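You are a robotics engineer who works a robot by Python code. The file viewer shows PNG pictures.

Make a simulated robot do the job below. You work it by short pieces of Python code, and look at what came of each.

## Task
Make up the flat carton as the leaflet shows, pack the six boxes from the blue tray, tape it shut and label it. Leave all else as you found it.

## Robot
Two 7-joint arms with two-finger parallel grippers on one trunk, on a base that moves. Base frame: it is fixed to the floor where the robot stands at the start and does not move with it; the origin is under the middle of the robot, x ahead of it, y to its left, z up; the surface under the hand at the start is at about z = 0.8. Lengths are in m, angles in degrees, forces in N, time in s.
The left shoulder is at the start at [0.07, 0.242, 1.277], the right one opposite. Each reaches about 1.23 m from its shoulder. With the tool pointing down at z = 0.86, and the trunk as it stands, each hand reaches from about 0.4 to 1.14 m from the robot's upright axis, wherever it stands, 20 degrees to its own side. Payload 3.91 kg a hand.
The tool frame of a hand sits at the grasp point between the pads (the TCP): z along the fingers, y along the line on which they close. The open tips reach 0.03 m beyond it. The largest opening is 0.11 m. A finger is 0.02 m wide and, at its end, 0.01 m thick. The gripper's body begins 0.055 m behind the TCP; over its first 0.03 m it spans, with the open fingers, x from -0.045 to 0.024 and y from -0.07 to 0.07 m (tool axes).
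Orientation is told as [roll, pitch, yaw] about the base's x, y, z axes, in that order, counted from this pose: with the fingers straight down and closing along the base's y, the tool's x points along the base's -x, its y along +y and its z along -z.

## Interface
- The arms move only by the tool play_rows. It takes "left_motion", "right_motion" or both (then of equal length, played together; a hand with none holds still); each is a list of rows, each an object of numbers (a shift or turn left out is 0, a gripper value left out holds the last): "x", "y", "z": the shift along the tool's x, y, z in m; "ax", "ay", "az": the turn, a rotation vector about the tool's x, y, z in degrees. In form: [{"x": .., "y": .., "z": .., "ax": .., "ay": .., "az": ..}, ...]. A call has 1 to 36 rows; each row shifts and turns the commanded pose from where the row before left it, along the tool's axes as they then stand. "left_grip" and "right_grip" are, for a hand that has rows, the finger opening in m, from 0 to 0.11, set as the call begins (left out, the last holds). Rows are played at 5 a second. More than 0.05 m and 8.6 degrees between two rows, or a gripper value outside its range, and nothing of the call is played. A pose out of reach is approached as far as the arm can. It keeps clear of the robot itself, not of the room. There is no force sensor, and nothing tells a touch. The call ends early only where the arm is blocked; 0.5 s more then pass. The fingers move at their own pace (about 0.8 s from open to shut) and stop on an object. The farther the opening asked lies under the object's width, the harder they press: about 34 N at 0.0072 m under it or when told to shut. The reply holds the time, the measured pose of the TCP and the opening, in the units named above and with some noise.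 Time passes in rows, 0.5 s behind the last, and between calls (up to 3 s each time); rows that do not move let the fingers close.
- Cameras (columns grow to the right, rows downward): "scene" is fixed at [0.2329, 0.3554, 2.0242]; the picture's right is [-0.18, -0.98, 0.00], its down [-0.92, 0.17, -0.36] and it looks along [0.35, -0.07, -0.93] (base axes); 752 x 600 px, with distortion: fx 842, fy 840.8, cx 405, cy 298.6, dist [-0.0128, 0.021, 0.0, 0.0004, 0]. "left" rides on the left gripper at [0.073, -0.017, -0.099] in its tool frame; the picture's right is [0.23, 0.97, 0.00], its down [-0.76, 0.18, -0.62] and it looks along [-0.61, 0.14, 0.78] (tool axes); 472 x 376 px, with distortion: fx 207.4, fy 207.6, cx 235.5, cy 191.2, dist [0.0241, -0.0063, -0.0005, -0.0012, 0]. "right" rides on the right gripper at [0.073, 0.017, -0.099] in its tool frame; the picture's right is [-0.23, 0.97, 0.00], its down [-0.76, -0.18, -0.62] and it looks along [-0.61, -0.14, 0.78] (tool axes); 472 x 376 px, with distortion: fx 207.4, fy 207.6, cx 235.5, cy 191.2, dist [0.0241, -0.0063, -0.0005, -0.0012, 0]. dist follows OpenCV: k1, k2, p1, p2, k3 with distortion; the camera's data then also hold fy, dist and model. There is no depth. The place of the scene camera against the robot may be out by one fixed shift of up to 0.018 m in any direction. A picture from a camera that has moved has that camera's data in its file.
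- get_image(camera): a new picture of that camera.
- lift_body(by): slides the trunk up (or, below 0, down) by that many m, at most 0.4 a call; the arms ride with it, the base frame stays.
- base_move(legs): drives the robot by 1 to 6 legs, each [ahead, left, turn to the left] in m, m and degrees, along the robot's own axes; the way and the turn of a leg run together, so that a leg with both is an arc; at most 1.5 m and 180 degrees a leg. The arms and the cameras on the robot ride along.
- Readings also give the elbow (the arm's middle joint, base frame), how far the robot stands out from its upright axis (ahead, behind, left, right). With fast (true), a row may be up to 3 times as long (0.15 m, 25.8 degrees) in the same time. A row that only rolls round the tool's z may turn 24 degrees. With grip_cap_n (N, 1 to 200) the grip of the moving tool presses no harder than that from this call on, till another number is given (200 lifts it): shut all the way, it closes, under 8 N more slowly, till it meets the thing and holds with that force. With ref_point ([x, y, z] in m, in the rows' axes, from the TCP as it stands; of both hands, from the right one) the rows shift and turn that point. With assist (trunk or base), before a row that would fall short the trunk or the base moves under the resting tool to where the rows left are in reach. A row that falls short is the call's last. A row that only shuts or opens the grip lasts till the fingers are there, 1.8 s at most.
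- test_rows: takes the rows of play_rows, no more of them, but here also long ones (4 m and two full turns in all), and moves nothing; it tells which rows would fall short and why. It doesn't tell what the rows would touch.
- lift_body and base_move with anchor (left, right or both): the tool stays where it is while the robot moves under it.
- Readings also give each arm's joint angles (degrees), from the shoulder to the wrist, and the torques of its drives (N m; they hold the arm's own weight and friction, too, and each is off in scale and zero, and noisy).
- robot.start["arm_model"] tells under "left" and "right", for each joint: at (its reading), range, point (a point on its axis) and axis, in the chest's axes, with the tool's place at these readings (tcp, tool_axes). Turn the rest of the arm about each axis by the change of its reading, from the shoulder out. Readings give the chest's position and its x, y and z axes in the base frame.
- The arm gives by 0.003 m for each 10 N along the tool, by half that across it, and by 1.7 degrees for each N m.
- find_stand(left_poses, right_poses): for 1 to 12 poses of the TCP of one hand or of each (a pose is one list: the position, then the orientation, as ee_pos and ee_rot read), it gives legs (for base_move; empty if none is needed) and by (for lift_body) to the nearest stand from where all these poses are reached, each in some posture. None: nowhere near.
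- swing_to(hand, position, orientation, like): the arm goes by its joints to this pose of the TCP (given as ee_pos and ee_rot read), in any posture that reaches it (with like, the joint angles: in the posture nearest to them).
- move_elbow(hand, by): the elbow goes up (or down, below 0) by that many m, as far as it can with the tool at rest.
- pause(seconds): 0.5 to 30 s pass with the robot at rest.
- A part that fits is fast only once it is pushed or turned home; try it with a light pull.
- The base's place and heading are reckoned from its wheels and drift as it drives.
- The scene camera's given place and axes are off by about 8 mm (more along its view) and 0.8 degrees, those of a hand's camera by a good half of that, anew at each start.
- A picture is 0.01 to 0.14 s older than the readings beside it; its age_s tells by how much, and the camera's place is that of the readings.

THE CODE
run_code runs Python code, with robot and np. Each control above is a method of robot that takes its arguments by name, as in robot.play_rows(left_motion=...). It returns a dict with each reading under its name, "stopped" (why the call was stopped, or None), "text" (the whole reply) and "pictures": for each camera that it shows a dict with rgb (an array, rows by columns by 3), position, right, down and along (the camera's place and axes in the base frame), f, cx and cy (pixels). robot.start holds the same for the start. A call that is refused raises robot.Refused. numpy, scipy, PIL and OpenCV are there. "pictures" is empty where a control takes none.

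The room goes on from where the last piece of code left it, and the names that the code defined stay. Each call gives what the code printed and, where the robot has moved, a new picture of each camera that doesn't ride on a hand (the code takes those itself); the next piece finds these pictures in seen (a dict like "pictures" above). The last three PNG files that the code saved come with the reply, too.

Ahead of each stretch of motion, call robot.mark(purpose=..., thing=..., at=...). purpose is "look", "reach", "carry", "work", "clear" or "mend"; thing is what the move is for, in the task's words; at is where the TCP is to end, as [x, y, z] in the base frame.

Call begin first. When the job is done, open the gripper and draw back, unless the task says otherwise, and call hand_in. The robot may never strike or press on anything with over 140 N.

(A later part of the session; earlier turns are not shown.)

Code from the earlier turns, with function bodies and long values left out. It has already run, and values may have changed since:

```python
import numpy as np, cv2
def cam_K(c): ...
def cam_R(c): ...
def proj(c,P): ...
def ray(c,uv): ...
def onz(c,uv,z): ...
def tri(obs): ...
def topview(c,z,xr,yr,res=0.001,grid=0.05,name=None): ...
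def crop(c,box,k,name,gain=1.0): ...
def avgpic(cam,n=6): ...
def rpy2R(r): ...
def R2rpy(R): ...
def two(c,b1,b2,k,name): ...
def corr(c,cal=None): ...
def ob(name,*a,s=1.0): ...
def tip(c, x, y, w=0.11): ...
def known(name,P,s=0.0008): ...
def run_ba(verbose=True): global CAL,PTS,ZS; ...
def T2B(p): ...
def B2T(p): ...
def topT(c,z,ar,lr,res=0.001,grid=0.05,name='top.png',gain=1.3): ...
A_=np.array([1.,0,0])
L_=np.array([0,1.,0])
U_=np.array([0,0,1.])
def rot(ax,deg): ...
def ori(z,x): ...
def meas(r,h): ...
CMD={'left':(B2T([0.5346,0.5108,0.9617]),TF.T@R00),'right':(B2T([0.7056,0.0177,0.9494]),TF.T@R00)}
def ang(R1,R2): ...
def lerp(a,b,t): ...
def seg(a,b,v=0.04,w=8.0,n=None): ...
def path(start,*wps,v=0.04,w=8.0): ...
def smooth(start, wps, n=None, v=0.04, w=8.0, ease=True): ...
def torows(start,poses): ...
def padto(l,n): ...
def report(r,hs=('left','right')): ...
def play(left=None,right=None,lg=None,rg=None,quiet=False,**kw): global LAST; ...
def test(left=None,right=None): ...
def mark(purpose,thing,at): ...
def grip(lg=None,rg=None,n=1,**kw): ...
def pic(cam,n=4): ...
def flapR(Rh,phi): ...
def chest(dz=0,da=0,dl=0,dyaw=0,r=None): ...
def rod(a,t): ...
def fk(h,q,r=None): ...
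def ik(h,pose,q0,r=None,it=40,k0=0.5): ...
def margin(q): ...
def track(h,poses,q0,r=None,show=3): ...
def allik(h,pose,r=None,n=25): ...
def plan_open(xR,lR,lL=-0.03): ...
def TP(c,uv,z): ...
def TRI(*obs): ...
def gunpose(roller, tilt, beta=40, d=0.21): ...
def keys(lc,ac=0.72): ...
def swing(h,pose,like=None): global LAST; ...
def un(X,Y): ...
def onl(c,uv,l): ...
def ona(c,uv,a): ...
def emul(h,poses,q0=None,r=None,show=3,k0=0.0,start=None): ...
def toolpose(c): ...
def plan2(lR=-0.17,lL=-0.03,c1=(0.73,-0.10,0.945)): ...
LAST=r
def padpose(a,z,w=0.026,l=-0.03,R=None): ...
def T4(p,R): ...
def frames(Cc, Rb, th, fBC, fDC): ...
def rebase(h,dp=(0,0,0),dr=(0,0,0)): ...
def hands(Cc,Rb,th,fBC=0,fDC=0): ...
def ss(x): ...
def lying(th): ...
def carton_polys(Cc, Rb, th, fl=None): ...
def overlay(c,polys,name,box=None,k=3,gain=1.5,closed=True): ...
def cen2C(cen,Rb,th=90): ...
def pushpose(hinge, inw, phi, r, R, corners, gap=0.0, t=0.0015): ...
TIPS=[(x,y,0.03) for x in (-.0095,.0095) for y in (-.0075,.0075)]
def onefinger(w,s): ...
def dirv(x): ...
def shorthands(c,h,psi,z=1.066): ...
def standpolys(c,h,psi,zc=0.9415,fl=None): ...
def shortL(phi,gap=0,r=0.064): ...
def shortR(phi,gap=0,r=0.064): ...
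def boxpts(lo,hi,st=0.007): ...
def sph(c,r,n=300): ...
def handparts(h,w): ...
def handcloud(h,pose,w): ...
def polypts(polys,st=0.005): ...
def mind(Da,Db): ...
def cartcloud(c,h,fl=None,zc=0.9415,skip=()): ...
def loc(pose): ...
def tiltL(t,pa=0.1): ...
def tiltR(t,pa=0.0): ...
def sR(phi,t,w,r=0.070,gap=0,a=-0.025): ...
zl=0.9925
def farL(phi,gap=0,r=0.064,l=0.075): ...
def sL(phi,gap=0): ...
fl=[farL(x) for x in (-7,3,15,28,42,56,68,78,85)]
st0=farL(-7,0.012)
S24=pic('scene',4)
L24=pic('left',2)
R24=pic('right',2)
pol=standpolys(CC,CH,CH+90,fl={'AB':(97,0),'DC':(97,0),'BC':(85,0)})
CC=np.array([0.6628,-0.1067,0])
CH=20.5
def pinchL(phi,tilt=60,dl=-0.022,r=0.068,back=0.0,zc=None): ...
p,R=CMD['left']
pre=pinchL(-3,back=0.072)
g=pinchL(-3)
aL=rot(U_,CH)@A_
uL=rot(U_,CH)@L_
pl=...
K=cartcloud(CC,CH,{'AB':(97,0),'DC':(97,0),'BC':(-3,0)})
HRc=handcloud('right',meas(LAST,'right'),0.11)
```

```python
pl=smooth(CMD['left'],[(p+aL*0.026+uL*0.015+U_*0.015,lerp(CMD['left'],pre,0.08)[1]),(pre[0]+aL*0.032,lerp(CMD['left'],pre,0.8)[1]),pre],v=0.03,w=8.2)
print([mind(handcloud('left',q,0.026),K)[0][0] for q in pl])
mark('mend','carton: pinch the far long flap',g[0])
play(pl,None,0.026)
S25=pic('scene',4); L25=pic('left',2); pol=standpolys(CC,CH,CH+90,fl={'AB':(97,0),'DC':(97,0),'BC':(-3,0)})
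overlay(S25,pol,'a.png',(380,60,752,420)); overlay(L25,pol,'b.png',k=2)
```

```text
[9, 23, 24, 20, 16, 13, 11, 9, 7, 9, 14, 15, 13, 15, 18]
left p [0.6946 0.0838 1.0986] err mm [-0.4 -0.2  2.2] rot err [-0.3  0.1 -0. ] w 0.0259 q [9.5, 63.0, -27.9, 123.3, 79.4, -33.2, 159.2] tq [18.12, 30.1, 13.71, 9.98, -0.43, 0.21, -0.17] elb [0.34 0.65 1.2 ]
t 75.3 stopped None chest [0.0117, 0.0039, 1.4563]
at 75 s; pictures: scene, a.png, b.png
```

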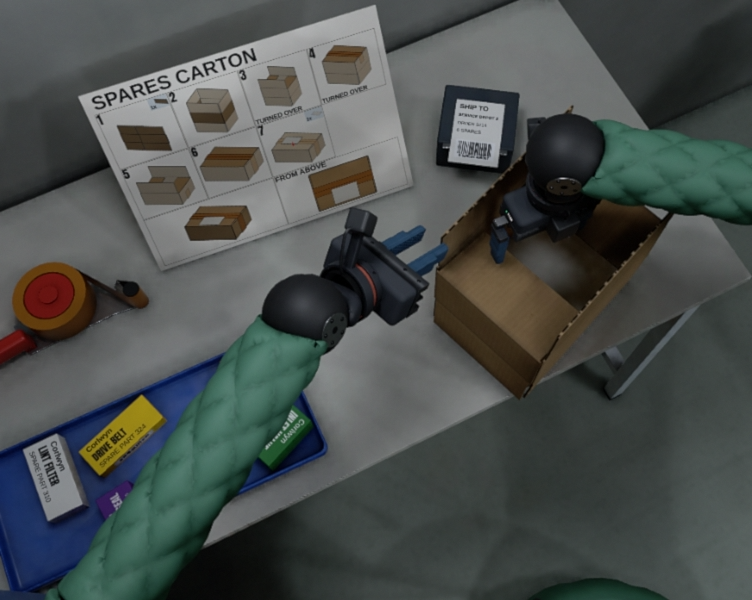

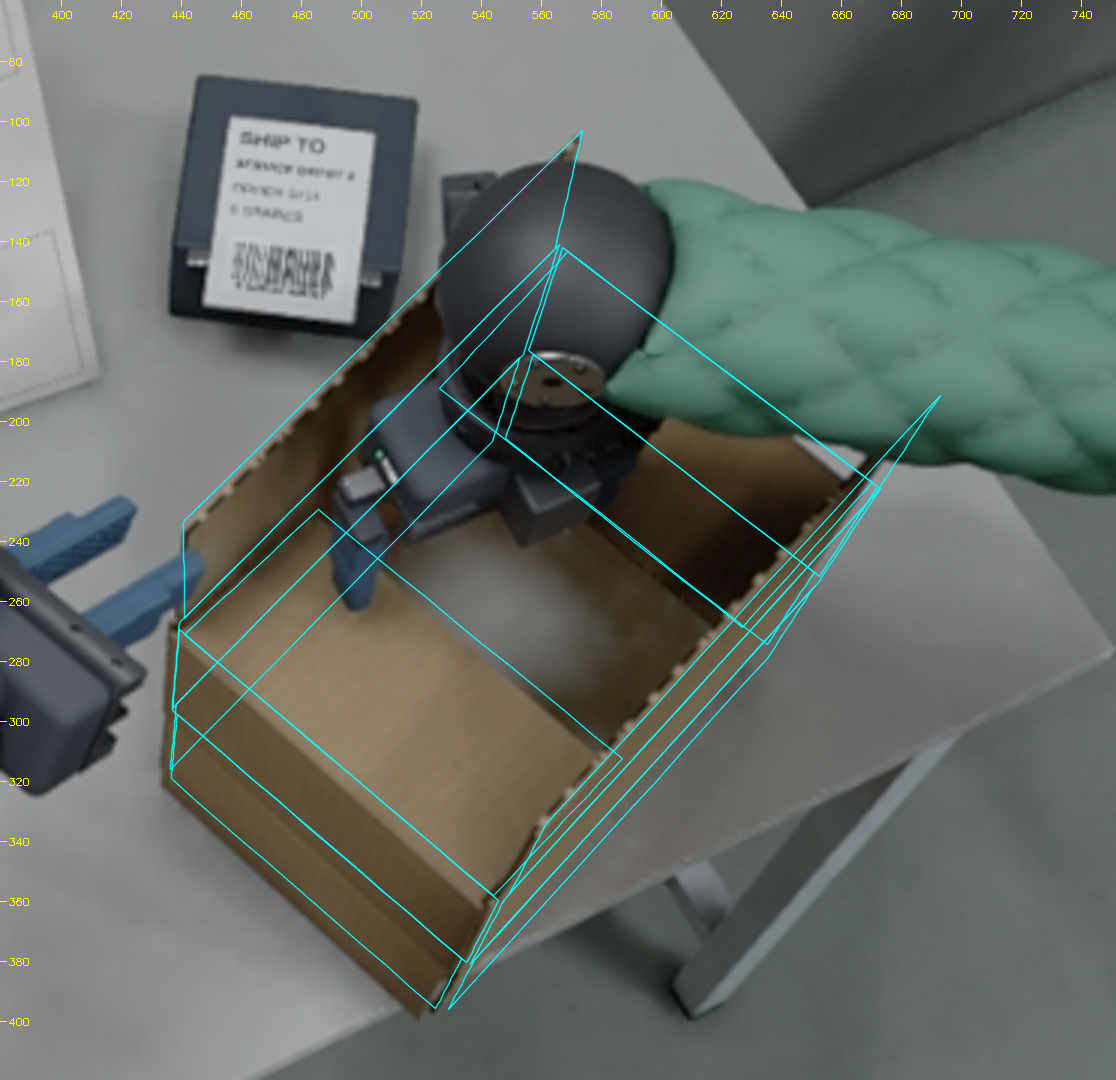

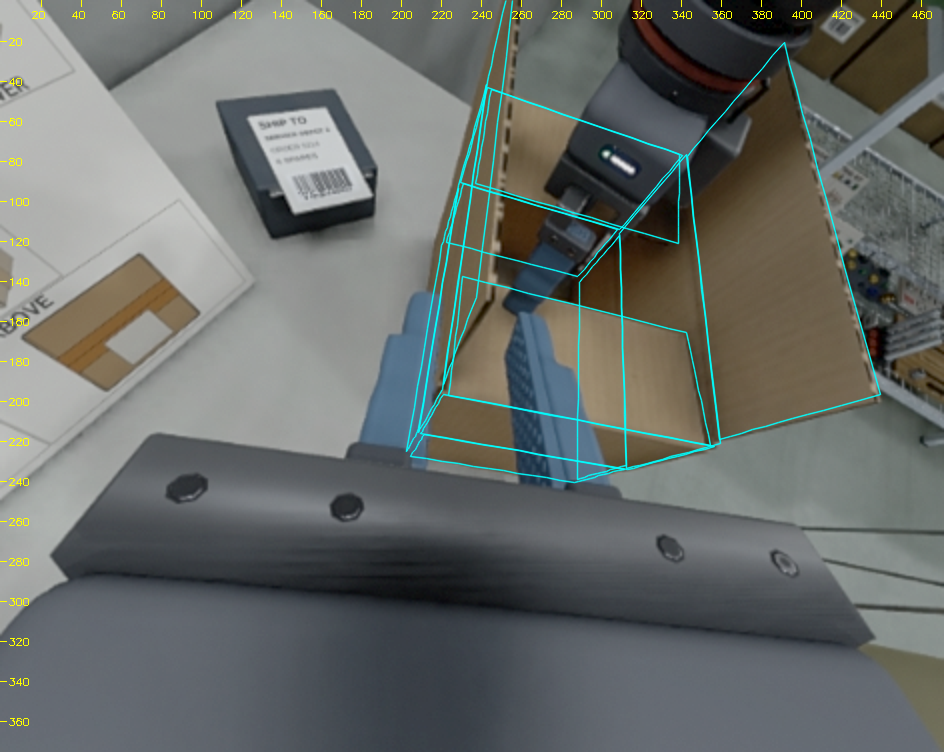

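```python
rebase('left',(-0.3,0,1.5),(-0.2,0,0))
g=pinchL(-0.5)
play(seg(CMD['left'],pinchL(-0.5,back=0.05),n=1)+seg(pinchL(-0.5,back=0.05),g,n=3),None,quiet=True)
grip(lg=0.0)
C0,H0=CC.copy(),CH; C1,H1=np.array([0.709,-0.094,0]),0.0
Q0=rot(U_,H0); r0=(Q0.T@(CMD['right'][0]-C0),Q0.T@CMD['right'][1]); r1=(np.array([-0.027,0,1.010]),tiltR(0))
pl=[];pr=[]
for t in (0.08,0.22,0.4,0.58,0.76,0.92,1.0):
    CC=C0+(C1-C0)*t; CH=H0+(H1-H0)*t; pl.append(pinchL(-0.5)); pr.append(loc(lerp(r0,r1,t)))
mark('mend','carton: steer it back to its place',pl[-1][0])
play(pl,pr)
S26=pic('scene',4); L26=pic('left',2); R26=pic('right',2); pol=standpolys(CC,CH,CH+90,fl={'AB':(97,0),'DC':(97,0),'BC':(0,0)})
overlay(S26,pol,'a.png',(380,60,752,420)); overlay(L26,pol,'b.png',k=2); overlay(R26,pol,'c.png',k=2)
```

```text
left p [0.7154 0.0222 1.0592] err mm [ 3.2 -1.7 -1.3] rot err [ 0.2  0.1 -0.1] w 0.0033 q [14.0, 53.4, -32.3, 119.0, 68.1, -37.1, 161.8] tq [20.66, 24.91, 12.8, 11.76, -0.34, 0.16, -0.21] elb [0.36 0.58 1.14]
t 77.0 stopped None chest [0.0116, 0.0049, 1.4549]
left p [0.8024 0.01   1.0604] err mm [ 1.3 -1.  -0.1] rot err [ 0.2  0.7 -0.7] w 0.0029 q [27.2, 47.4, -35.1, 100.4, 99.6, -55.1, 124.6] tq [29.87, 22.68, 15.04, 9.31, -0.49, 0.74, -0.24] elb [0.44 0.52 1.13]
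right p [ 0.6835 -0.0943  1.0106] err mm [ 1.5 -0.3  0.6] rot err [ 0.2 -0.1 -0. ] w 0.1101 q [54.1, 17.4, -73.7, 98.7, 56.2, -97.8, -122.5] tq [42.37, -3.78, 12.13, 11.05, 0.2, -0.04, 0.53] elb [ 0.38 -0.5   1.16]
t 78.8 stopped None chest [0.0138, 0.0043, 1.4556]
at 79 s; pictures: scene, a.png, b.png, c.png
```

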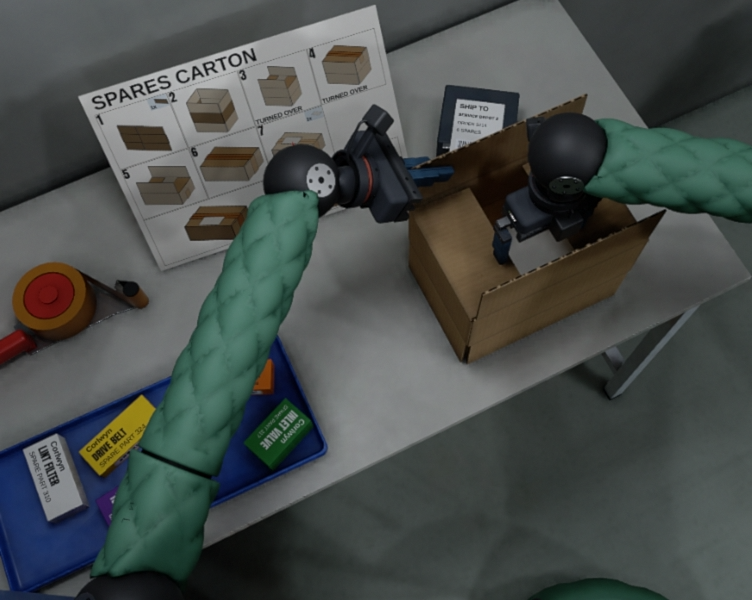

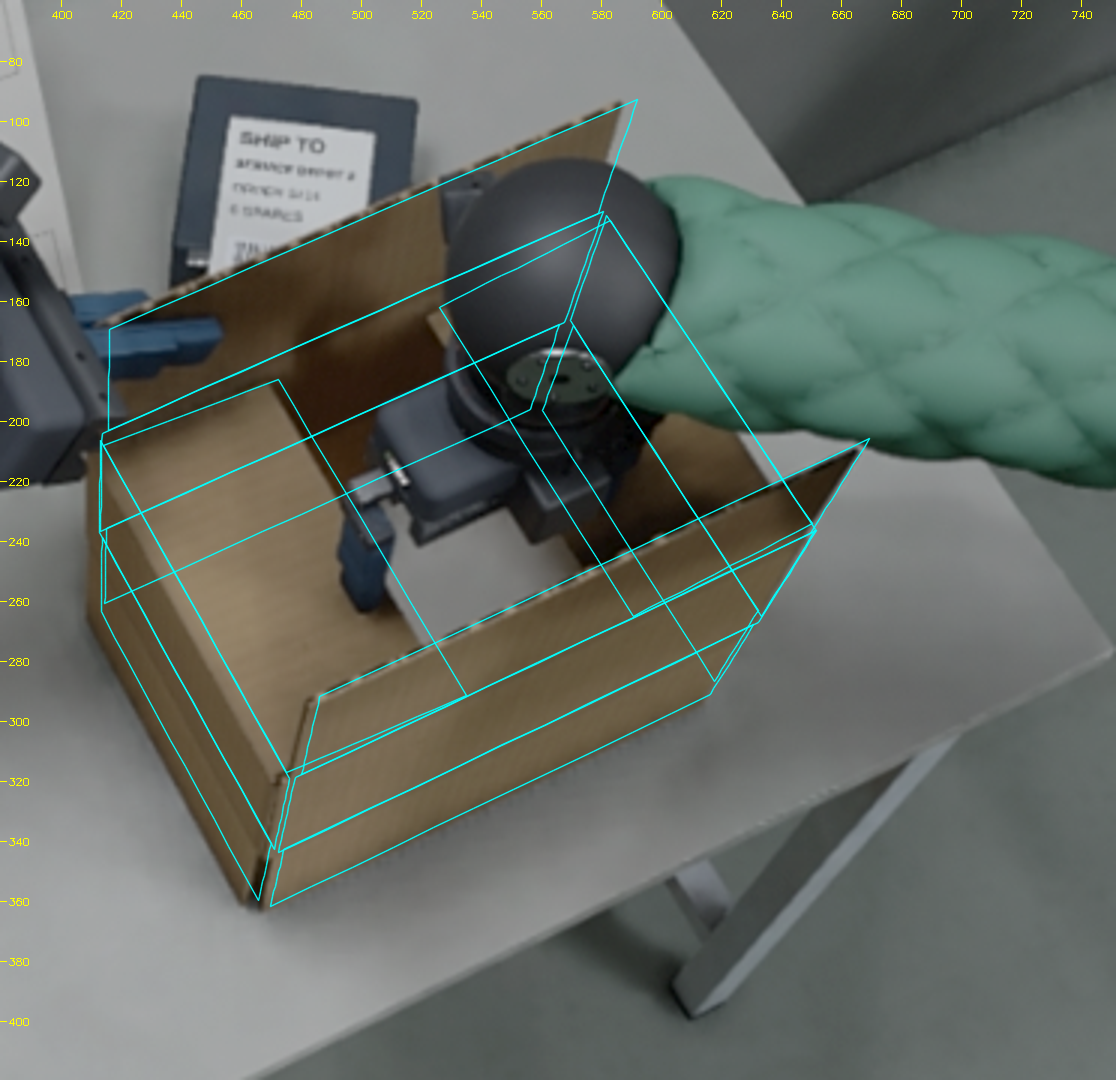

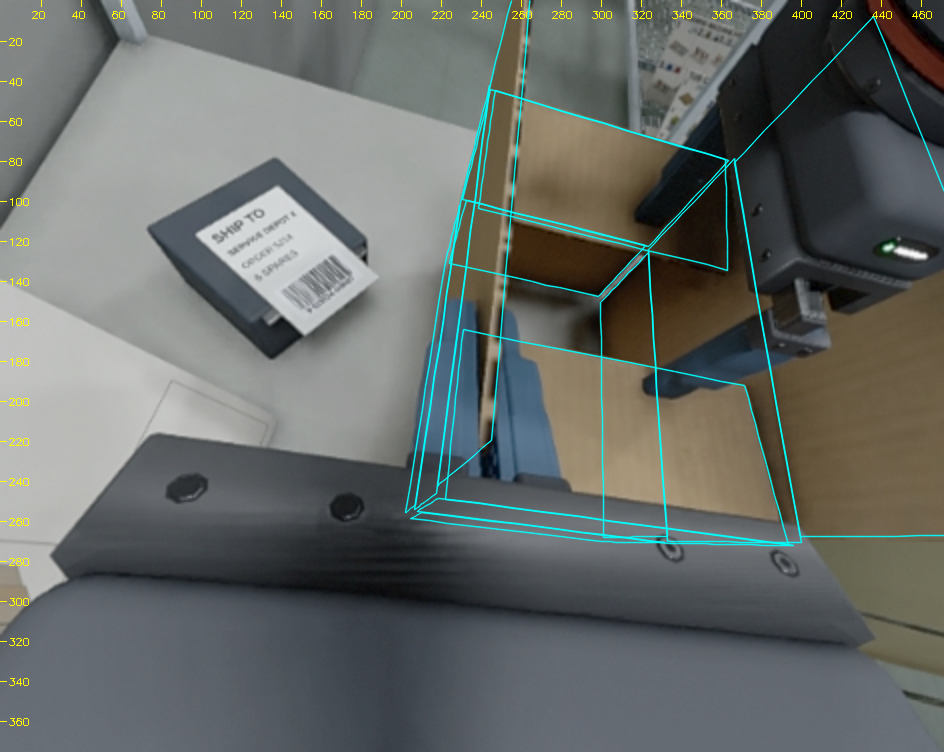

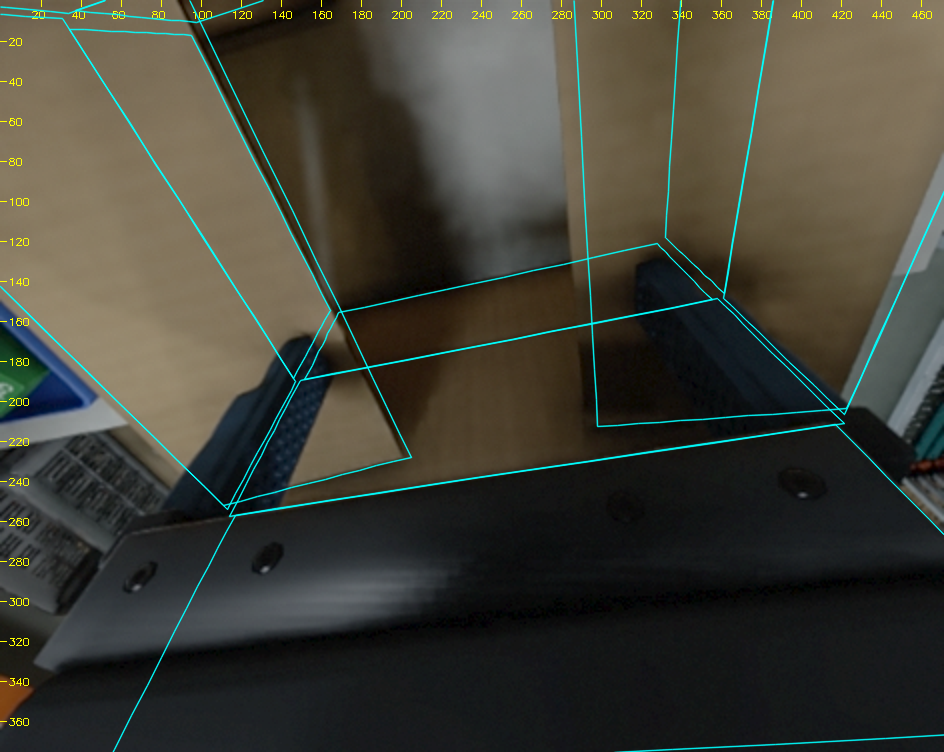

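```python
phs=[7,15,23,31,39,47,55,63,70,76]
fl=[pinchL(x) for x in phs]; HRc=handcloud('right',CMD['right'],0.11)
for x,q in list(zip(phs,fl))[1::2]:
    H=handcloud('left',q,0.003); K=cartcloud(CC+np.array([0,0.004,0]),CH,{'AB':(97,0),'DC':(97,0),'BC':(x,0)},skip=('BCup',)); print(x,mind(H,K)[:2],mind(H,HRc)[0])
emul('left',fl,show=0); t=test(fl)
if 'every row' in t['text']:
    mark('work','carton: fold the far long bottom flap',fl[-1][0])
    play(fl,None); report(LAST,['right'])
    S27=pic('scene',4); L27=pic('left',2); R27=pic('right',2); pol=standpolys(CC+np.array([0,0.004,0]),CH,CH+90,fl={'AB':(97,0),'DC':(97,0),'BC':(76,0)})
    overlay(S27,pol,'a.png',(380,60,752,420)); overlay(L27,pol,'b.png',k=2); overlay(R27,pol,'c.png',k=2)
```

```text
15 [(44, 'fing', 'BC'), (49, 'fing', 'ABup')] (64, 'fing', 'body')
31 [(42, 'fing', 'ABup'), (44, 'fing', 'BC')] (50, 'fing', 'body')
47 [(29, 'body', 'AB'), (29, 'body', 'ABup')] (49, 'fing', 'body')
63 [(5, 'body', 'AB'), (5, 'body', 'ABup')] (45, 'fing', 'fing')
76 [(3, 'fing', 'AB'), (3, 'fing', 'ABup')] (43, 'fing', 'fing')
max elbow l 0.57 min margin 32
every row is in reach
left p [0.7369 0.0126 1.0079] err mm [ 2.4  1.6 -1.1] rot err [ 0.1  0.2 -0.1] w 0.0029 q [5.7, 46.1, -30.3, 110.6, 97.4, -10.7, 45.9] tq [16.32, 23.31, 10.48, 11.27, -0.45, -0.19, -0.18] elb [0.31 0.56 1.07]
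t 81.3 stopped None chest [0.01, 0.0038, 1.4565]
right p [ 0.682  -0.0932  1.0108] err mm [-0.   0.8  0.8] rot err [-0.1 -0.2  0.1] w 0.1101 q [53.7, 17.1, -73.3, 98.5, 55.6, -98.2, -123.0] tq [44.3, -5.26, 13.0, 11.92, -0.09, 0.24, 0.45] elb [ 0.38 -0.5   1.15]
t 81.3 stopped None chest [0.01, 0.0038, 1.4565]
at 81 s; pictures: scene, a.png, b.png, c.png
```

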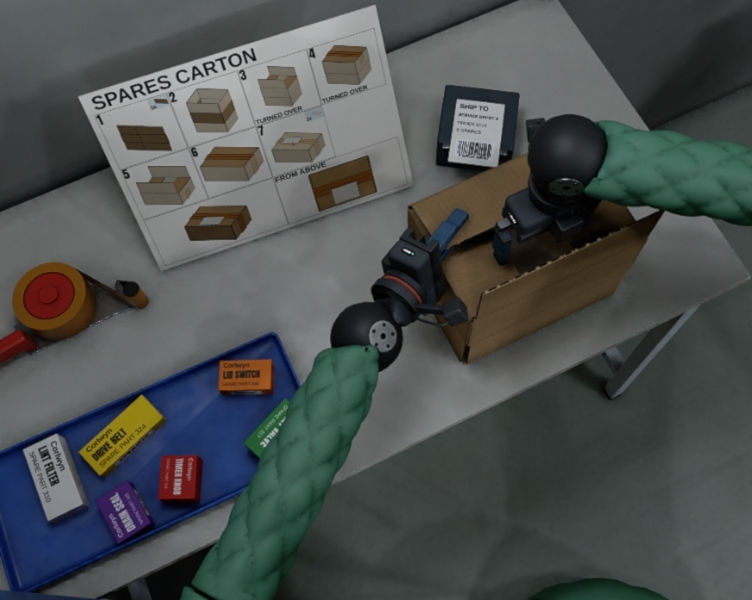

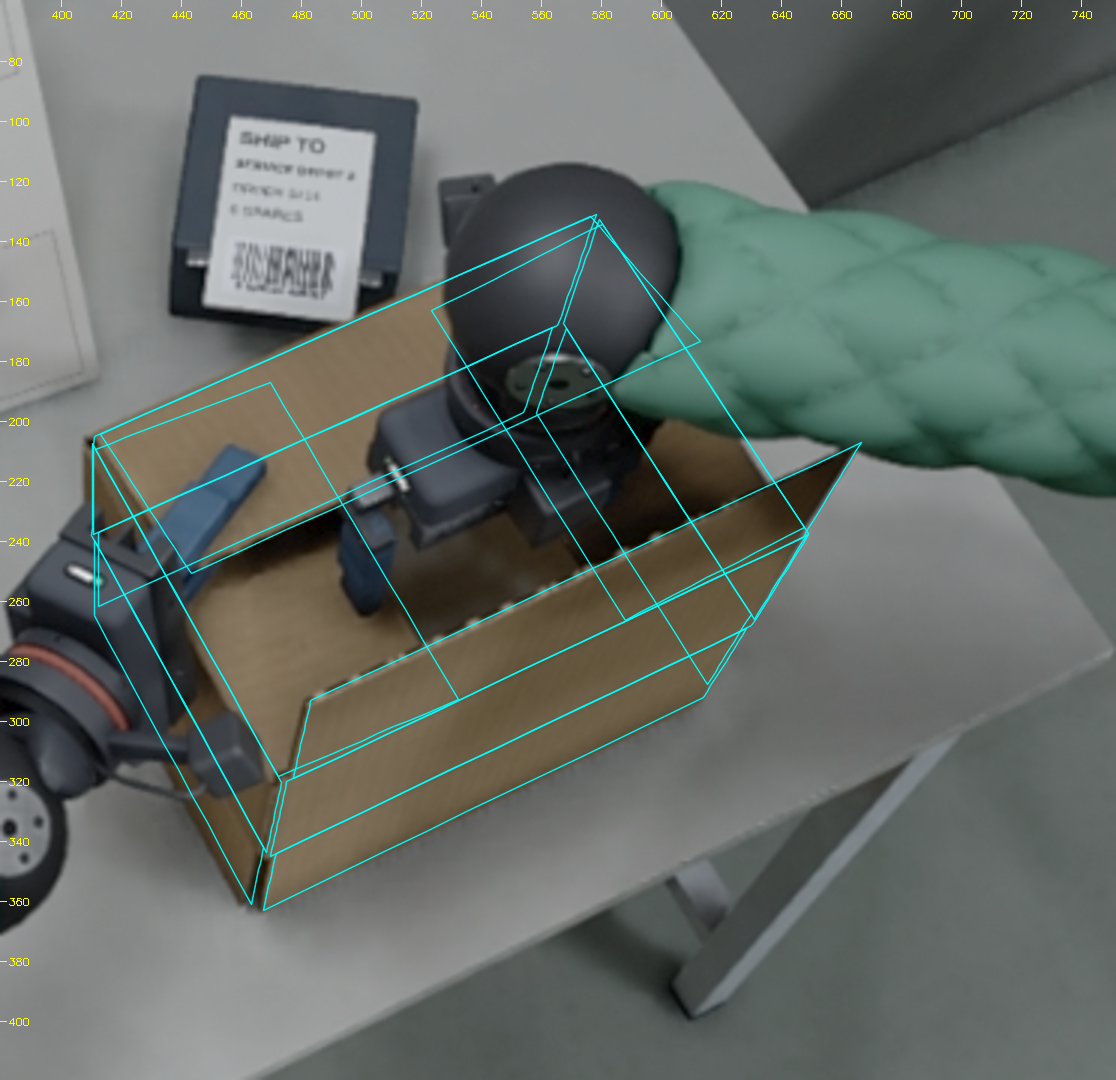

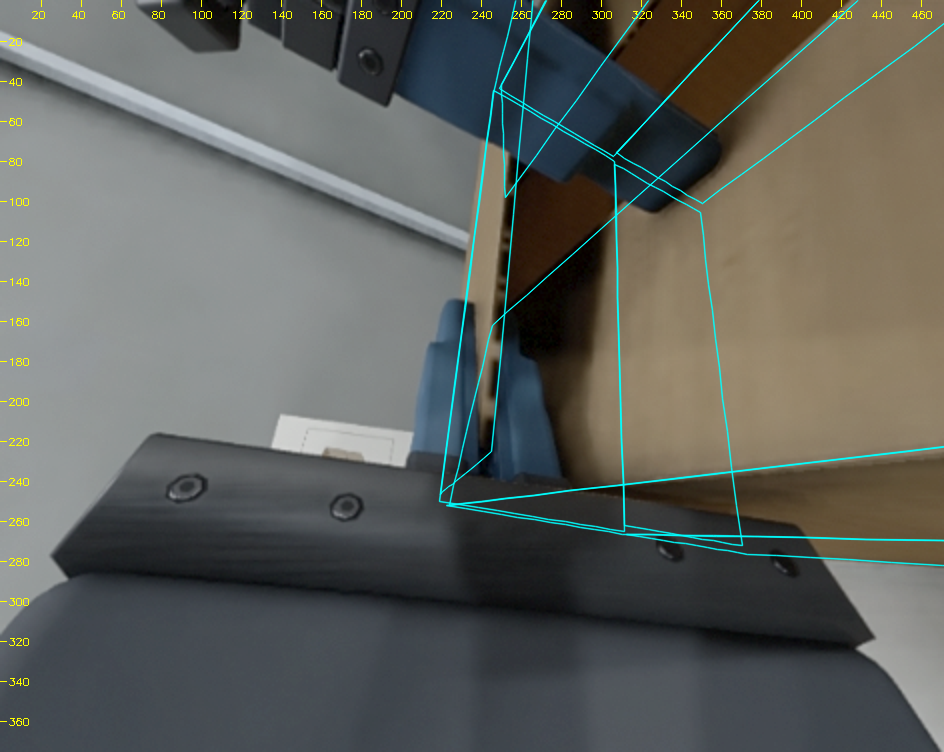

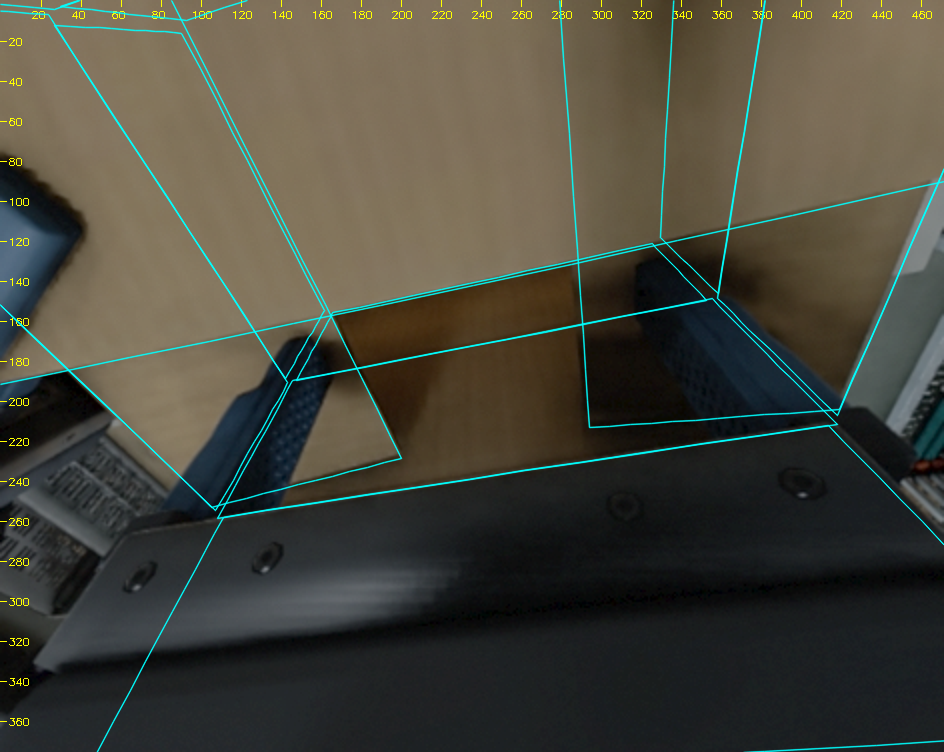

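```python
CC=np.array([0.7100,-0.090,0]); CH=0.0
def pitchR(d): return ori([np.cos(np.radians(d)),0,-np.sin(np.radians(d))],A_+U_)
LR=0.04
def nearR(phi,r,pit,gap=0): return loc(pushpose([-0.0915,LR,zl],A_,phi,r,pitchR(pit),TIPS,gap))
def tipR(a,z,pit=25,l=None): 
    R=pitchR(pit); return loc((np.array([a,LR if l is None else l,z])-R@np.array([-0.0095,0,0.03]),R))
st0=nearR(0,0.066,48,0.012); p,R=CMD['right']
pr=smooth(CMD['right'],[(p+np.array([0,0,0.07]),R),(np.array([0.66,-0.075,1.142]),pitchR(75)),(st0[0]+np.array([-0.003,0,0.052]),pitchR(52)),st0],v=0.04)
fr=[nearR(x,r,pt) for x,r,pt in ((0,.066,48),(10,.066,46),(22,.068,43),(35,.071,39),(47,.075,35),(58,.08,31),(67,.084,28),(72,.087,26))]+[tipR(0.001,1.021),tipR(0.012,1.0155)]
HLc=handcloud('left',CMD['left'],0.003)
K=cartcloud(CC,CH,{'AB':(90,0),'DC':(90,0),'BC':(76,0)},skip=('ABup','DCup','AB','DC'))
for q in pr: H=handcloud('right',q,0.06); print(mind(H,K)[0],mind(H,HLc)[0])
for q,x in zip(fr,(0,10,22,35,47,58,67,72,72,70)):
    K=cartcloud(CC,CH,{'AD':(x,0),'BC':(76,0)},skip=('ABup','DCup')); H=handcloud('right',q,0); print(x,(q[0]+0.03*q[1][:,2]).round(3),[m for m in mind(H,K) if m[1]!='fing'][0],mind(H,HLc)[0],mind({'AD':K['ADup']},HLc)[0])
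emul('right',pr+fr,show=5); t=test(None,pr+fr)
```

```text
(22, 'body', 'ADup') (59, 'fing', 'fing')
(34, 'fing', 'BCup') (66, 'fing', 'fing')
(47, 'fing', 'ADup') (85, 'fing', 'fing')
(44, 'fing', 'ADup') (91, 'fing', 'body')
(33, 'fing', 'ADup') (89, 'fing', 'cam')
(23, 'fing', 'ADup') (79, 'fing', 'cam')
(30, 'fing', 'ADup') (73, 'fing', 'cam')
(14, 'fing', 'ADup') (60, 'fing', 'cam')
(13, 'fing', 'ADup') (57, 'fing', 'cam')
0 [ 0.61  -0.05   1.058] (73, 'body', 'ADup') (85, 'fing', 'cam') (7, 'AD', 'cam')
10 [ 0.623 -0.05   1.059] (77, 'body', 'ADup') (78, 'body', 'cam') (10, 'AD', 'cam')
22 [ 0.639 -0.05   1.057] (82, 'body', 'ADup') (68, 'body', 'cam') (16, 'AD', 'cam')
35 [ 0.657 -0.05   1.052] (86, 'body', 'ADup') (54, 'body', 'cam') (26, 'AD', 'cam')
47 [ 0.671 -0.05   1.046] (81, 'body', 'ADup') (44, 'body', 'cam') (13, 'AD', 'body')
58 [ 0.683 -0.05   1.04 ] (69, 'body', 'AD') (38, 'body', 'cam') (9, 'AD', 'body')
67 [ 0.693 -0.05   1.032] (53, 'body', 'AD') (34, 'body', 'cam') (9, 'AD', 'body')
72 [ 0.699 -0.05   1.027] (43, 'body', 'AD') (34, 'body', 'cam') (5, 'AD', 'fing')
72 [ 0.715 -0.05   1.03 ] (36, 'body', 'AD') (34, 'body', 'cam') (5, 'AD', 'fing')
70 [ 0.726 -0.05   1.024] (27, 'body', 'ADup') (28, 'fing', 'fing') (7, 'AD', 'fing')
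0 [  55.   17.  -73.   98.   57.  -99. -123.] err 0.000 m 16 elb [ 0.38 -0.49  1.16]
5 [  57.   20.  -76.  121.   35.  -98. -109.] err 0.000 m 17 elb [ 0.38 -0.52  1.18]
10 [  53.   22.  -85.  122.   13.  -90. -104.] err 0.000 m 22 elb [ 0.35 -0.53  1.15]
15 [ 52.  22. -89. 114.  -8. -78. -99.] err 0.000 m 30 elb [ 0.34 -0.53  1.14]
18 [ 52.  21. -89. 110. -11. -74. -98.] err 0.000 m 34 elb [ 0.35 -0.52  1.14]
max elbow l -0.49 min margin 13
every row is in reach
at 81 s; pictures: scene
```

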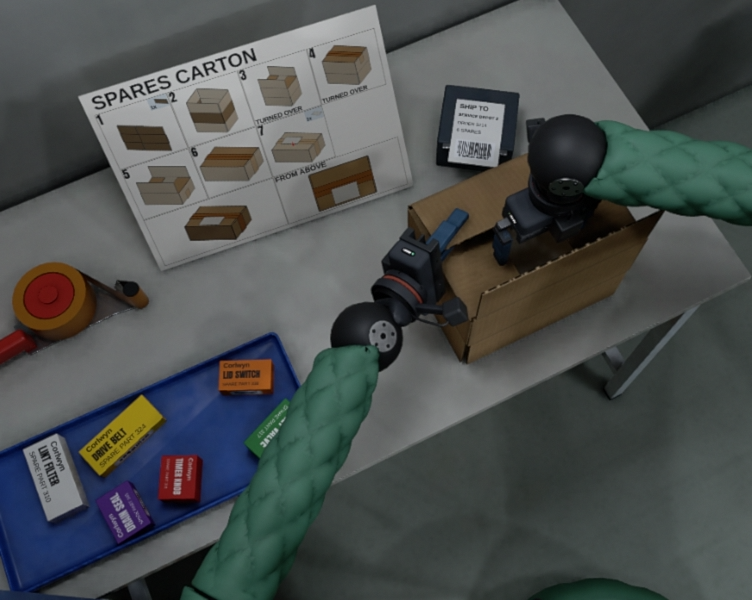

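```python
mark('reach','carton: near long bottom flap',st0[0])
play(None,pr,None,0.0,quiet=True)
mark('work','carton: fold the near long bottom flap',fr[-1][0])
play(None,fr[:7]); report(LAST,['left'])
S28=pic('scene',4); L28=pic('left',2); R28=pic('right',2); pol=standpolys(CC,CH,CH+90,fl={'AB':(90,0),'DC':(90,0),'BC':(76,0),'AD':(67,0)})
overlay(S28,pol,'a.png',(380,100,752,420)); crop(L28,(0,0,472,376),2,'b.png',1.5); overlay(R28,pol,'c.png',k=2)
```

```text
right p [ 0.6651 -0.0492  1.0455] err mm [-1.3  0.8 -0.8] rot err [ 0.1  0.1 -0.1] w 0.0 q [51.9, 21.8, -89.3, 115.5, -8.9, -79.1, -98.9] tq [37.7, -2.82, 14.18, 9.36, -0.93, 0.44, 0.13] elb [ 0.34 -0.53  1.14]
t 85.4 stopped None chest [0.0101, 0.0039, 1.457]
left p [0.739  0.0129 1.0083] err mm [ 4.5  1.9 -0.7] rot err [ 0.  -0.1  0.6] w 0.0029 q [5.8, 46.0, -30.6, 110.3, 96.9, -9.8, 46.2] tq [13.96, 23.48, 8.59, 12.56, -0.38, -1.3, -0.21] elb [0.31 0.55 1.08]
t 85.4 stopped None chest [0.0101, 0.0039, 1.457]
at 85 s; pictures: scene, a.png, b.png, c.png
```

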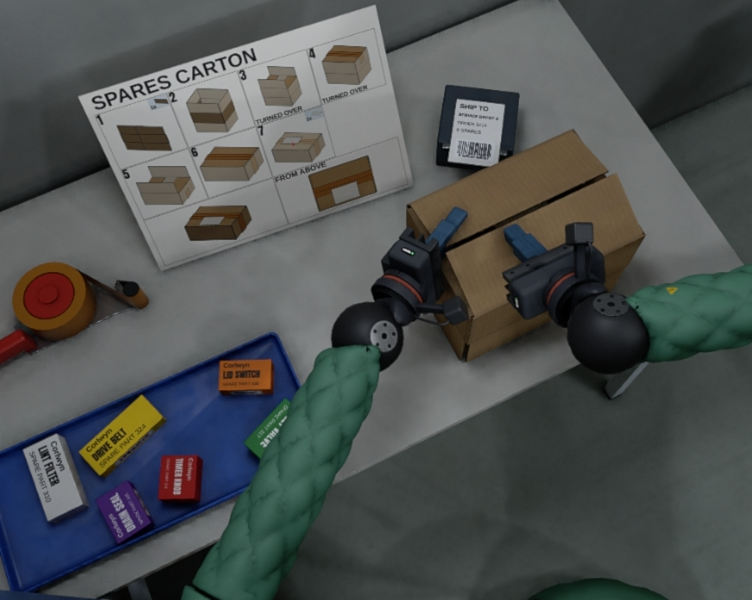

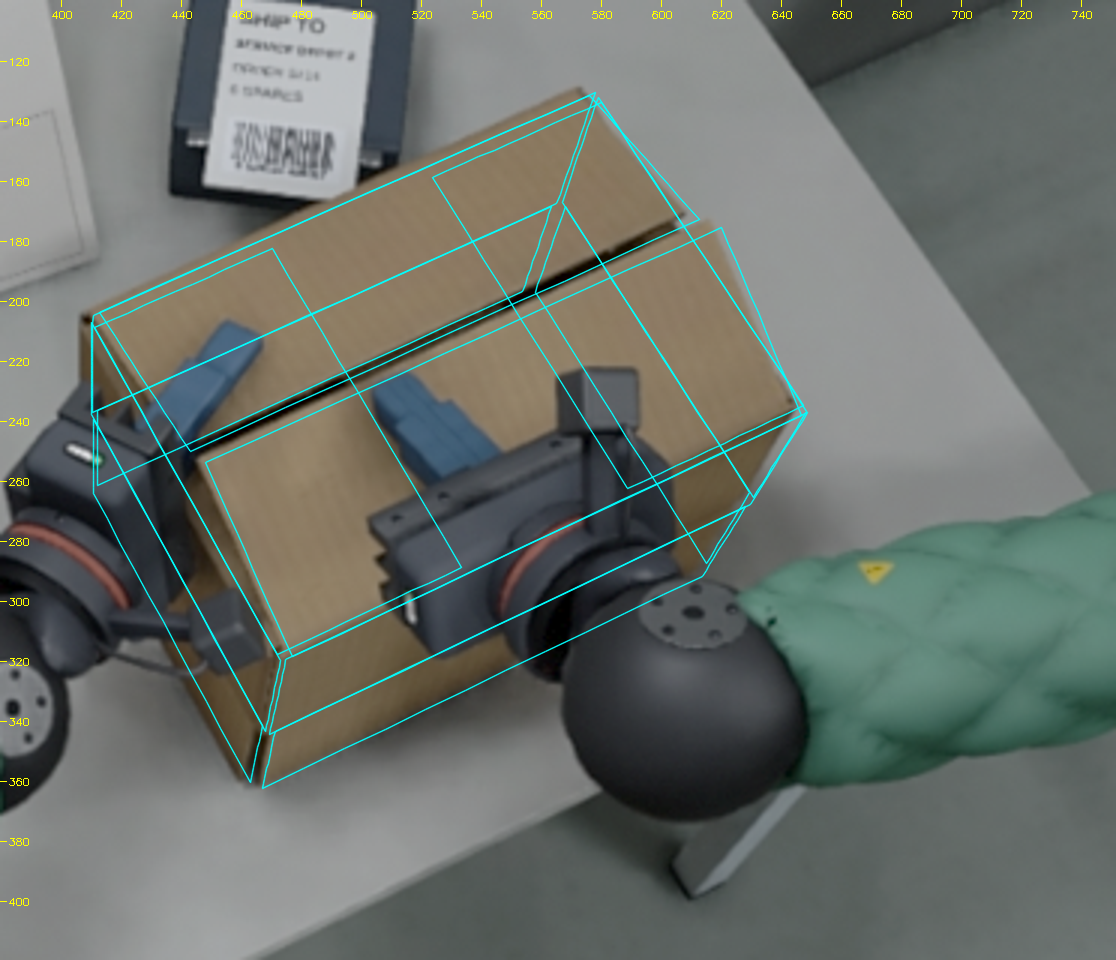

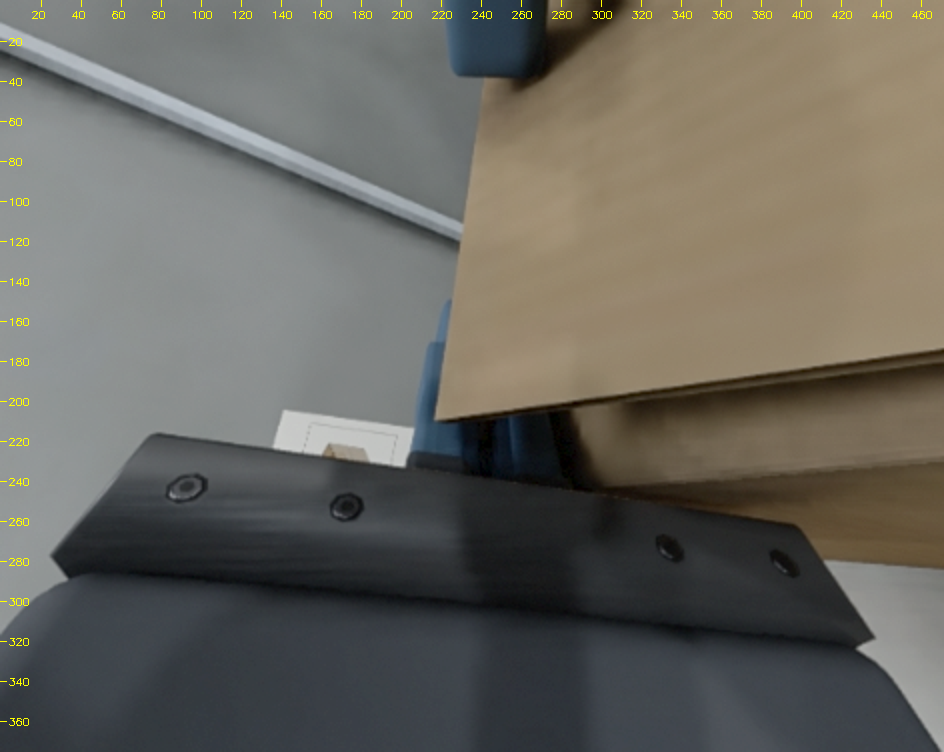

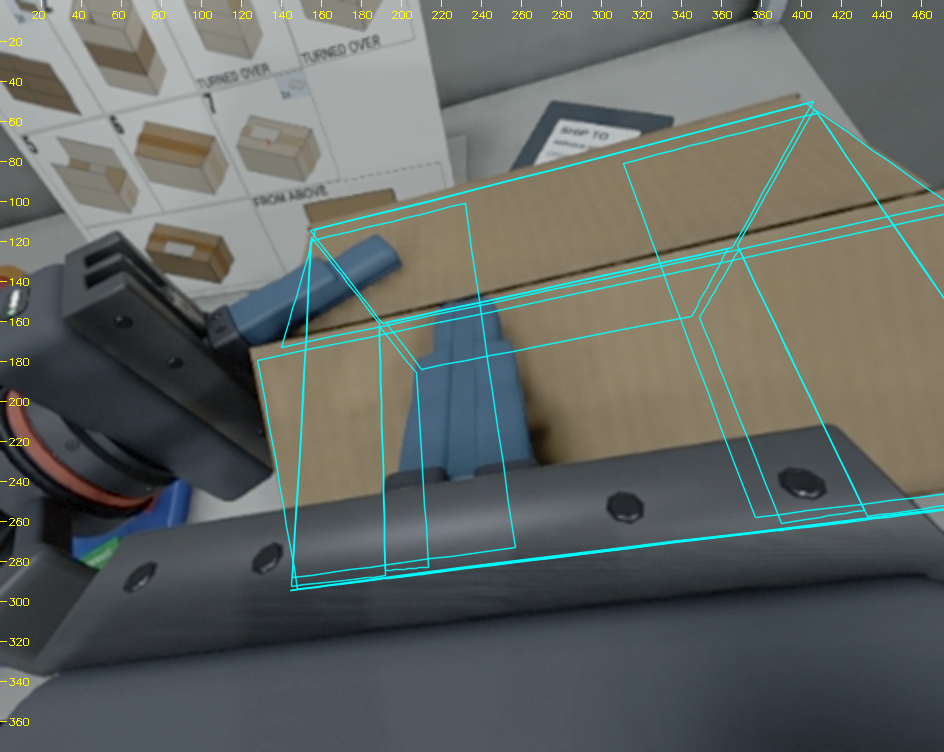

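```python
CC=np.array([0.7135,-0.088,0]); CH=0.3
play(None,[tipR(-0.010,1.0235,26),tipR(0.001,1.021),tipR(0.013,1.0155),tipR(0.013,1.0145)])
R29=pic('right',2); crop(R29,(100,60,360,240),4,'c.png',1.5)
```

```text
right p [ 0.7016 -0.0463  1.038 ] err mm [-1.5  1.7  2.2] rot err [-0.   0.2 -0.2] w 0.0 q [52.3, 20.4, -89.2, 110.5, -11.5, -75.2, -97.9] tq [39.36, -3.97, 13.72, 12.08, -0.6, 0.32, 0.2] elb [ 0.35 -0.52  1.14]
t 86.4 stopped None chest [0.0101, 0.0044, 1.457]
at 86 s; pictures: scene, c.png
```

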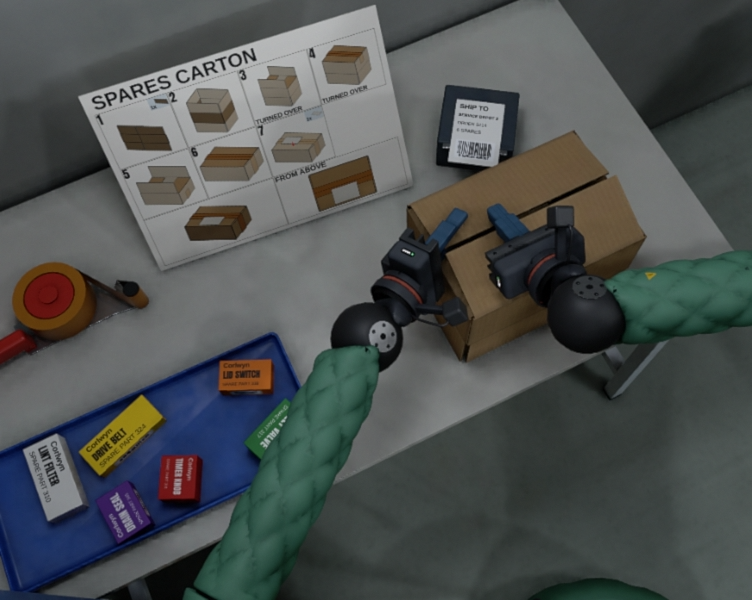

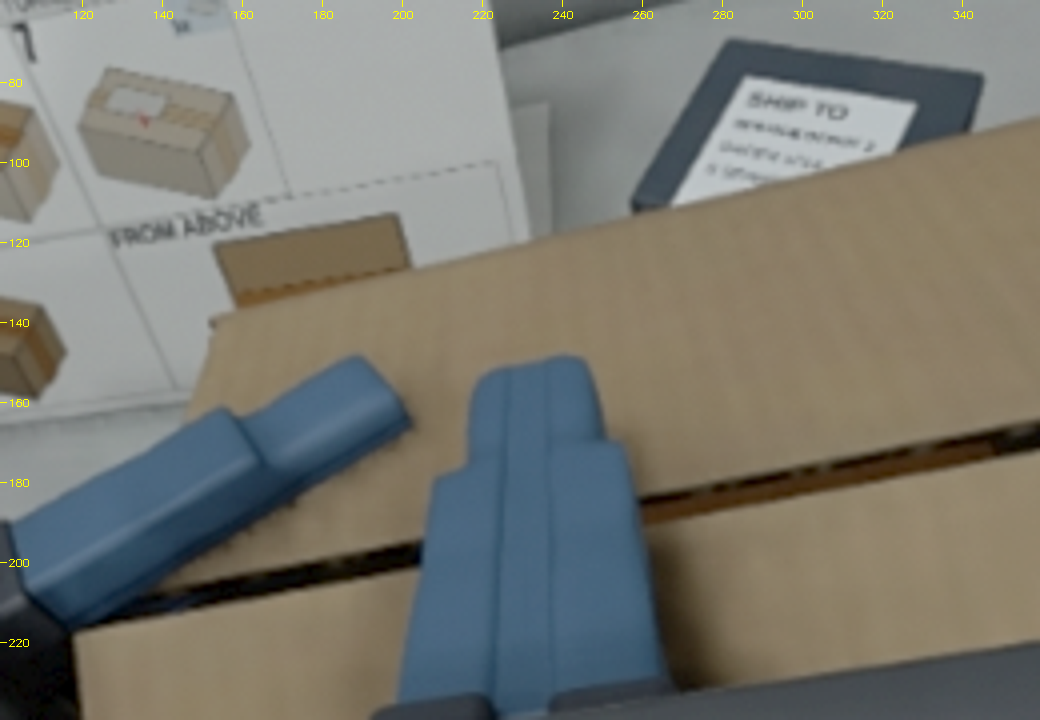

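```python
bv=np.radians(40); RG=ori([0,-np.sin(bv),-np.cos(bv)],U_)
p,R=CMD['left']; out=(p-0.075*R[:,2]+np.array([0.004,0,0.004]),R)
via=(np.array([0.915,0.50,1.18]),RG)
pl0=[(p+U_*0.0015,R),(p+U_*0.002,R)]+seg((p+U_*0.002,R),out,n=3)
pl1=smooth(out,[(np.array([0.73,0.14,1.05]),lerp(out,via,0.15)[1]),via],v=0.045)
o=emul('left',pl0+pl1,show=4)
r2=chest(-0.21); via2=(via[0]-U_*0.21,RG)
gg=(np.array([0.93,0.648,0.836]),RG); pg=(gg[0]-0.085*RG[:,2],RG)
o2=emul('left',path(via2,pg,gg),o[-1][0],r2,show=2)
lc,ac,zt=CC[1],CC[0],0.994
K=[gunpose([ac,lc-0.145,zt-0.05],-20,50),gunpose([ac,lc-0.133,zt+0.012],-10,50),gunpose([ac,lc,zt+0.012],15,50),gunpose([ac,lc+0.133,zt+0.012],40,50),gunpose([ac,lc+0.145,zt-0.05],50,50)]
up=(gg[0]+np.array([-0.03,-0.03,0.2]),RG); k0=gunpose([ac,lc-0.17,zt+0.12],-15,50)
for dz in (-0.21,-0.1):
    print('dz',dz); o3=emul('left',path(gg,up,k0,*K),o2[-1][0],chest(dz),show=4)
```

```text
0 [  6.  45. -30. 109.  99. -12.  44.] err 0.000 m 35 elb [0.31 0.55 1.07]
4 [ -5.  47. -19. 114. 108. -16.  35.] err 0.000 m 30 elb [0.25 0.58 1.08]
8 [  1.  70. -23. 112. 113. -19.  65.] err 0.000 m 32 elb [0.32 0.68 1.26]
12 [ 12.  78. -25.  99. 121. -44.  82.] err 0.000 m 43 elb [0.34 0.7  1.34]
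16 [ 34.  72. -30.  75. 114. -82.  96.] err 0.000 m 33 elb [0.4  0.66 1.32]
17 [ 37.  71. -31.  71. 113. -86.  97.] err 0.000 m 29 elb [0.42 0.66 1.32]
max elbow l 0.70 min margin 29
0 [ 37.  71. -31.  67. 113. -88.  93.] err 0.000 m 27 elb [0.42 0.66 1.11]
2 [ 39.  69. -32.  56. 111. -92.  85.] err 0.000 m 23 elb [0.43 0.65 1.1 ]
4 [ 45.  66. -33.  42. 107. -97.  76.] err 0.000 m 18 elb [0.46 0.62 1.1 ]
6 [ 48.  63. -35.  34. 104. -98.  71.] err 0.000 m 17 elb [0.48 0.6  1.09]
8 [ 42.  62. -34.  39. 106. -93.  73.] err 0.000 m 22 elb [0.47 0.6  1.07]
max elbow l 0.66 min margin 15
dz -0.21
0 [ 41.  65. -33.  44. 108. -94.  76.] err 0.000 m 21 elb [0.45 0.62 1.08]
4 [ 39.  73. -30.  59. 113. -95.  88.] err 0.000 m 20 elb [0.41 0.67 1.13]
8 [ 39.  78. -29.  82. 109. -90.  94.] err 0.000 m 25 elb [0.39 0.69 1.17]
12 [ 46.  73. -32. 100.  93. -93. 100.] err 0.000 m 22 elb [0.42 0.66 1.15]
16 [  58.   62.  -38.  111.   78. -104.  103.] err 0.000 m 11 elb [0.51 0.59 1.13]
20 [  71.   48.  -50.  115.   66. -114.  102.] err 0.003 m 1 elb [0.6  0.48 1.15]
24 [  89.   36.  -71.  113.   63. -114.  100.] err 0.005 m 1 elb [0.66 0.36 1.26]
28 [ 101.   21.  -83.  105.   59. -114.   91.] err 0.001 m 1 elb [0.67 0.22 1.35]
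32 [ 101.   13.  -90.  102.   53. -113.   87.] err 0.000 m 2 elb [0.66 0.15 1.35]
36 [  97.   15.  -94.  105.   49. -111.   91.] err 0.000 m 4 elb [0.67 0.16 1.31]
40 [  96.   30.  -87.  119.   49. -105.   97.] err 0.000 m 10 elb [0.67 0.3  1.3 ]
44 [ 91.  51. -81. 132.  46. -91. 101.] err 0.000 m 12 elb [0.6  0.49 1.26]
48 [ 83.  75. -77. 139.  44. -66. 104.] err 0.000 m 5 elb [0.45 0.66 1.24]
52 [ 74.  91. -82. 138.  31. -37. 116.] err 0.000 m 6 elb [0.32 0.72 1.25]
53 [ 72.  92. -85. 137.  22. -32. 124.] err 0.000 m 7 elb [0.3  0.73 1.25]
max elbow l 0.73 min margin 1
dz -0.1
0 [ 42.  57. -35.  31. 105. -91.  66.] err 0.000 m 24 elb [0.48 0.57 1.15]
4 [ 34.  69. -30.  55. 112. -91.  81.] err 0.000 m 24 elb [0.42 0.65 1.2 ]
8 [ 31.  76. -30.  80. 108. -82.  89.] err 0.000 m 33 elb [0.38 0.68 1.25]
12 [ 37.  74. -33.  99.  90. -83.  98.] err 0.000 m 32 elb [0.4  0.67 1.24]
16 [ 48.  63. -39. 112.  73. -95. 102.] err 0.000 m 20 elb [0.48 0.6  1.2 ]
20 [  60.   49.  -50.  117.   58. -108.  101.] err 0.000 m 7 elb [0.57 0.49 1.19]
24 [  75.   35.  -66.  115.   50. -114.   98.] err 0.007 m 1 elb [0.65 0.36 1.25]
28 [  90.   21.  -83.  108.   49. -114.   93.] err 0.003 m 1 elb [0.68 0.22 1.37]
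32 [  91.   13.  -91.  103.   44. -113.   89.] err 0.000 m 2 elb [0.67 0.14 1.37]
36 [  87.   15.  -95.  105.   39. -110.   92.] err 0.000 m 5 elb [0.67 0.16 1.33]
40 [  86.   30.  -89.  120.   38. -104.   98.] err 0.000 m 11 elb [0.67 0.3  1.33]
44 [ 81.  52. -84. 133.  34. -88. 104.] err 0.000 m 11 elb [0.59 0.5  1.31]
48 [ 73.  75. -82. 138.  28. -61. 111.] err 0.000 m 6 elb [0.44 0.66 1.31]
52 [ 62.  88. -85. 135.   7. -34. 132.] err 0.000 m 9 elb [0.34 0.72 1.33]
53 [ 60.  88. -87. 133.  -4. -30. 143.] err 0.000 m 11 elb [0.33 0.72 1.33]
max elbow l 0.72 min margin 1
at 86 s; pictures: none, as the robot has not moved
```

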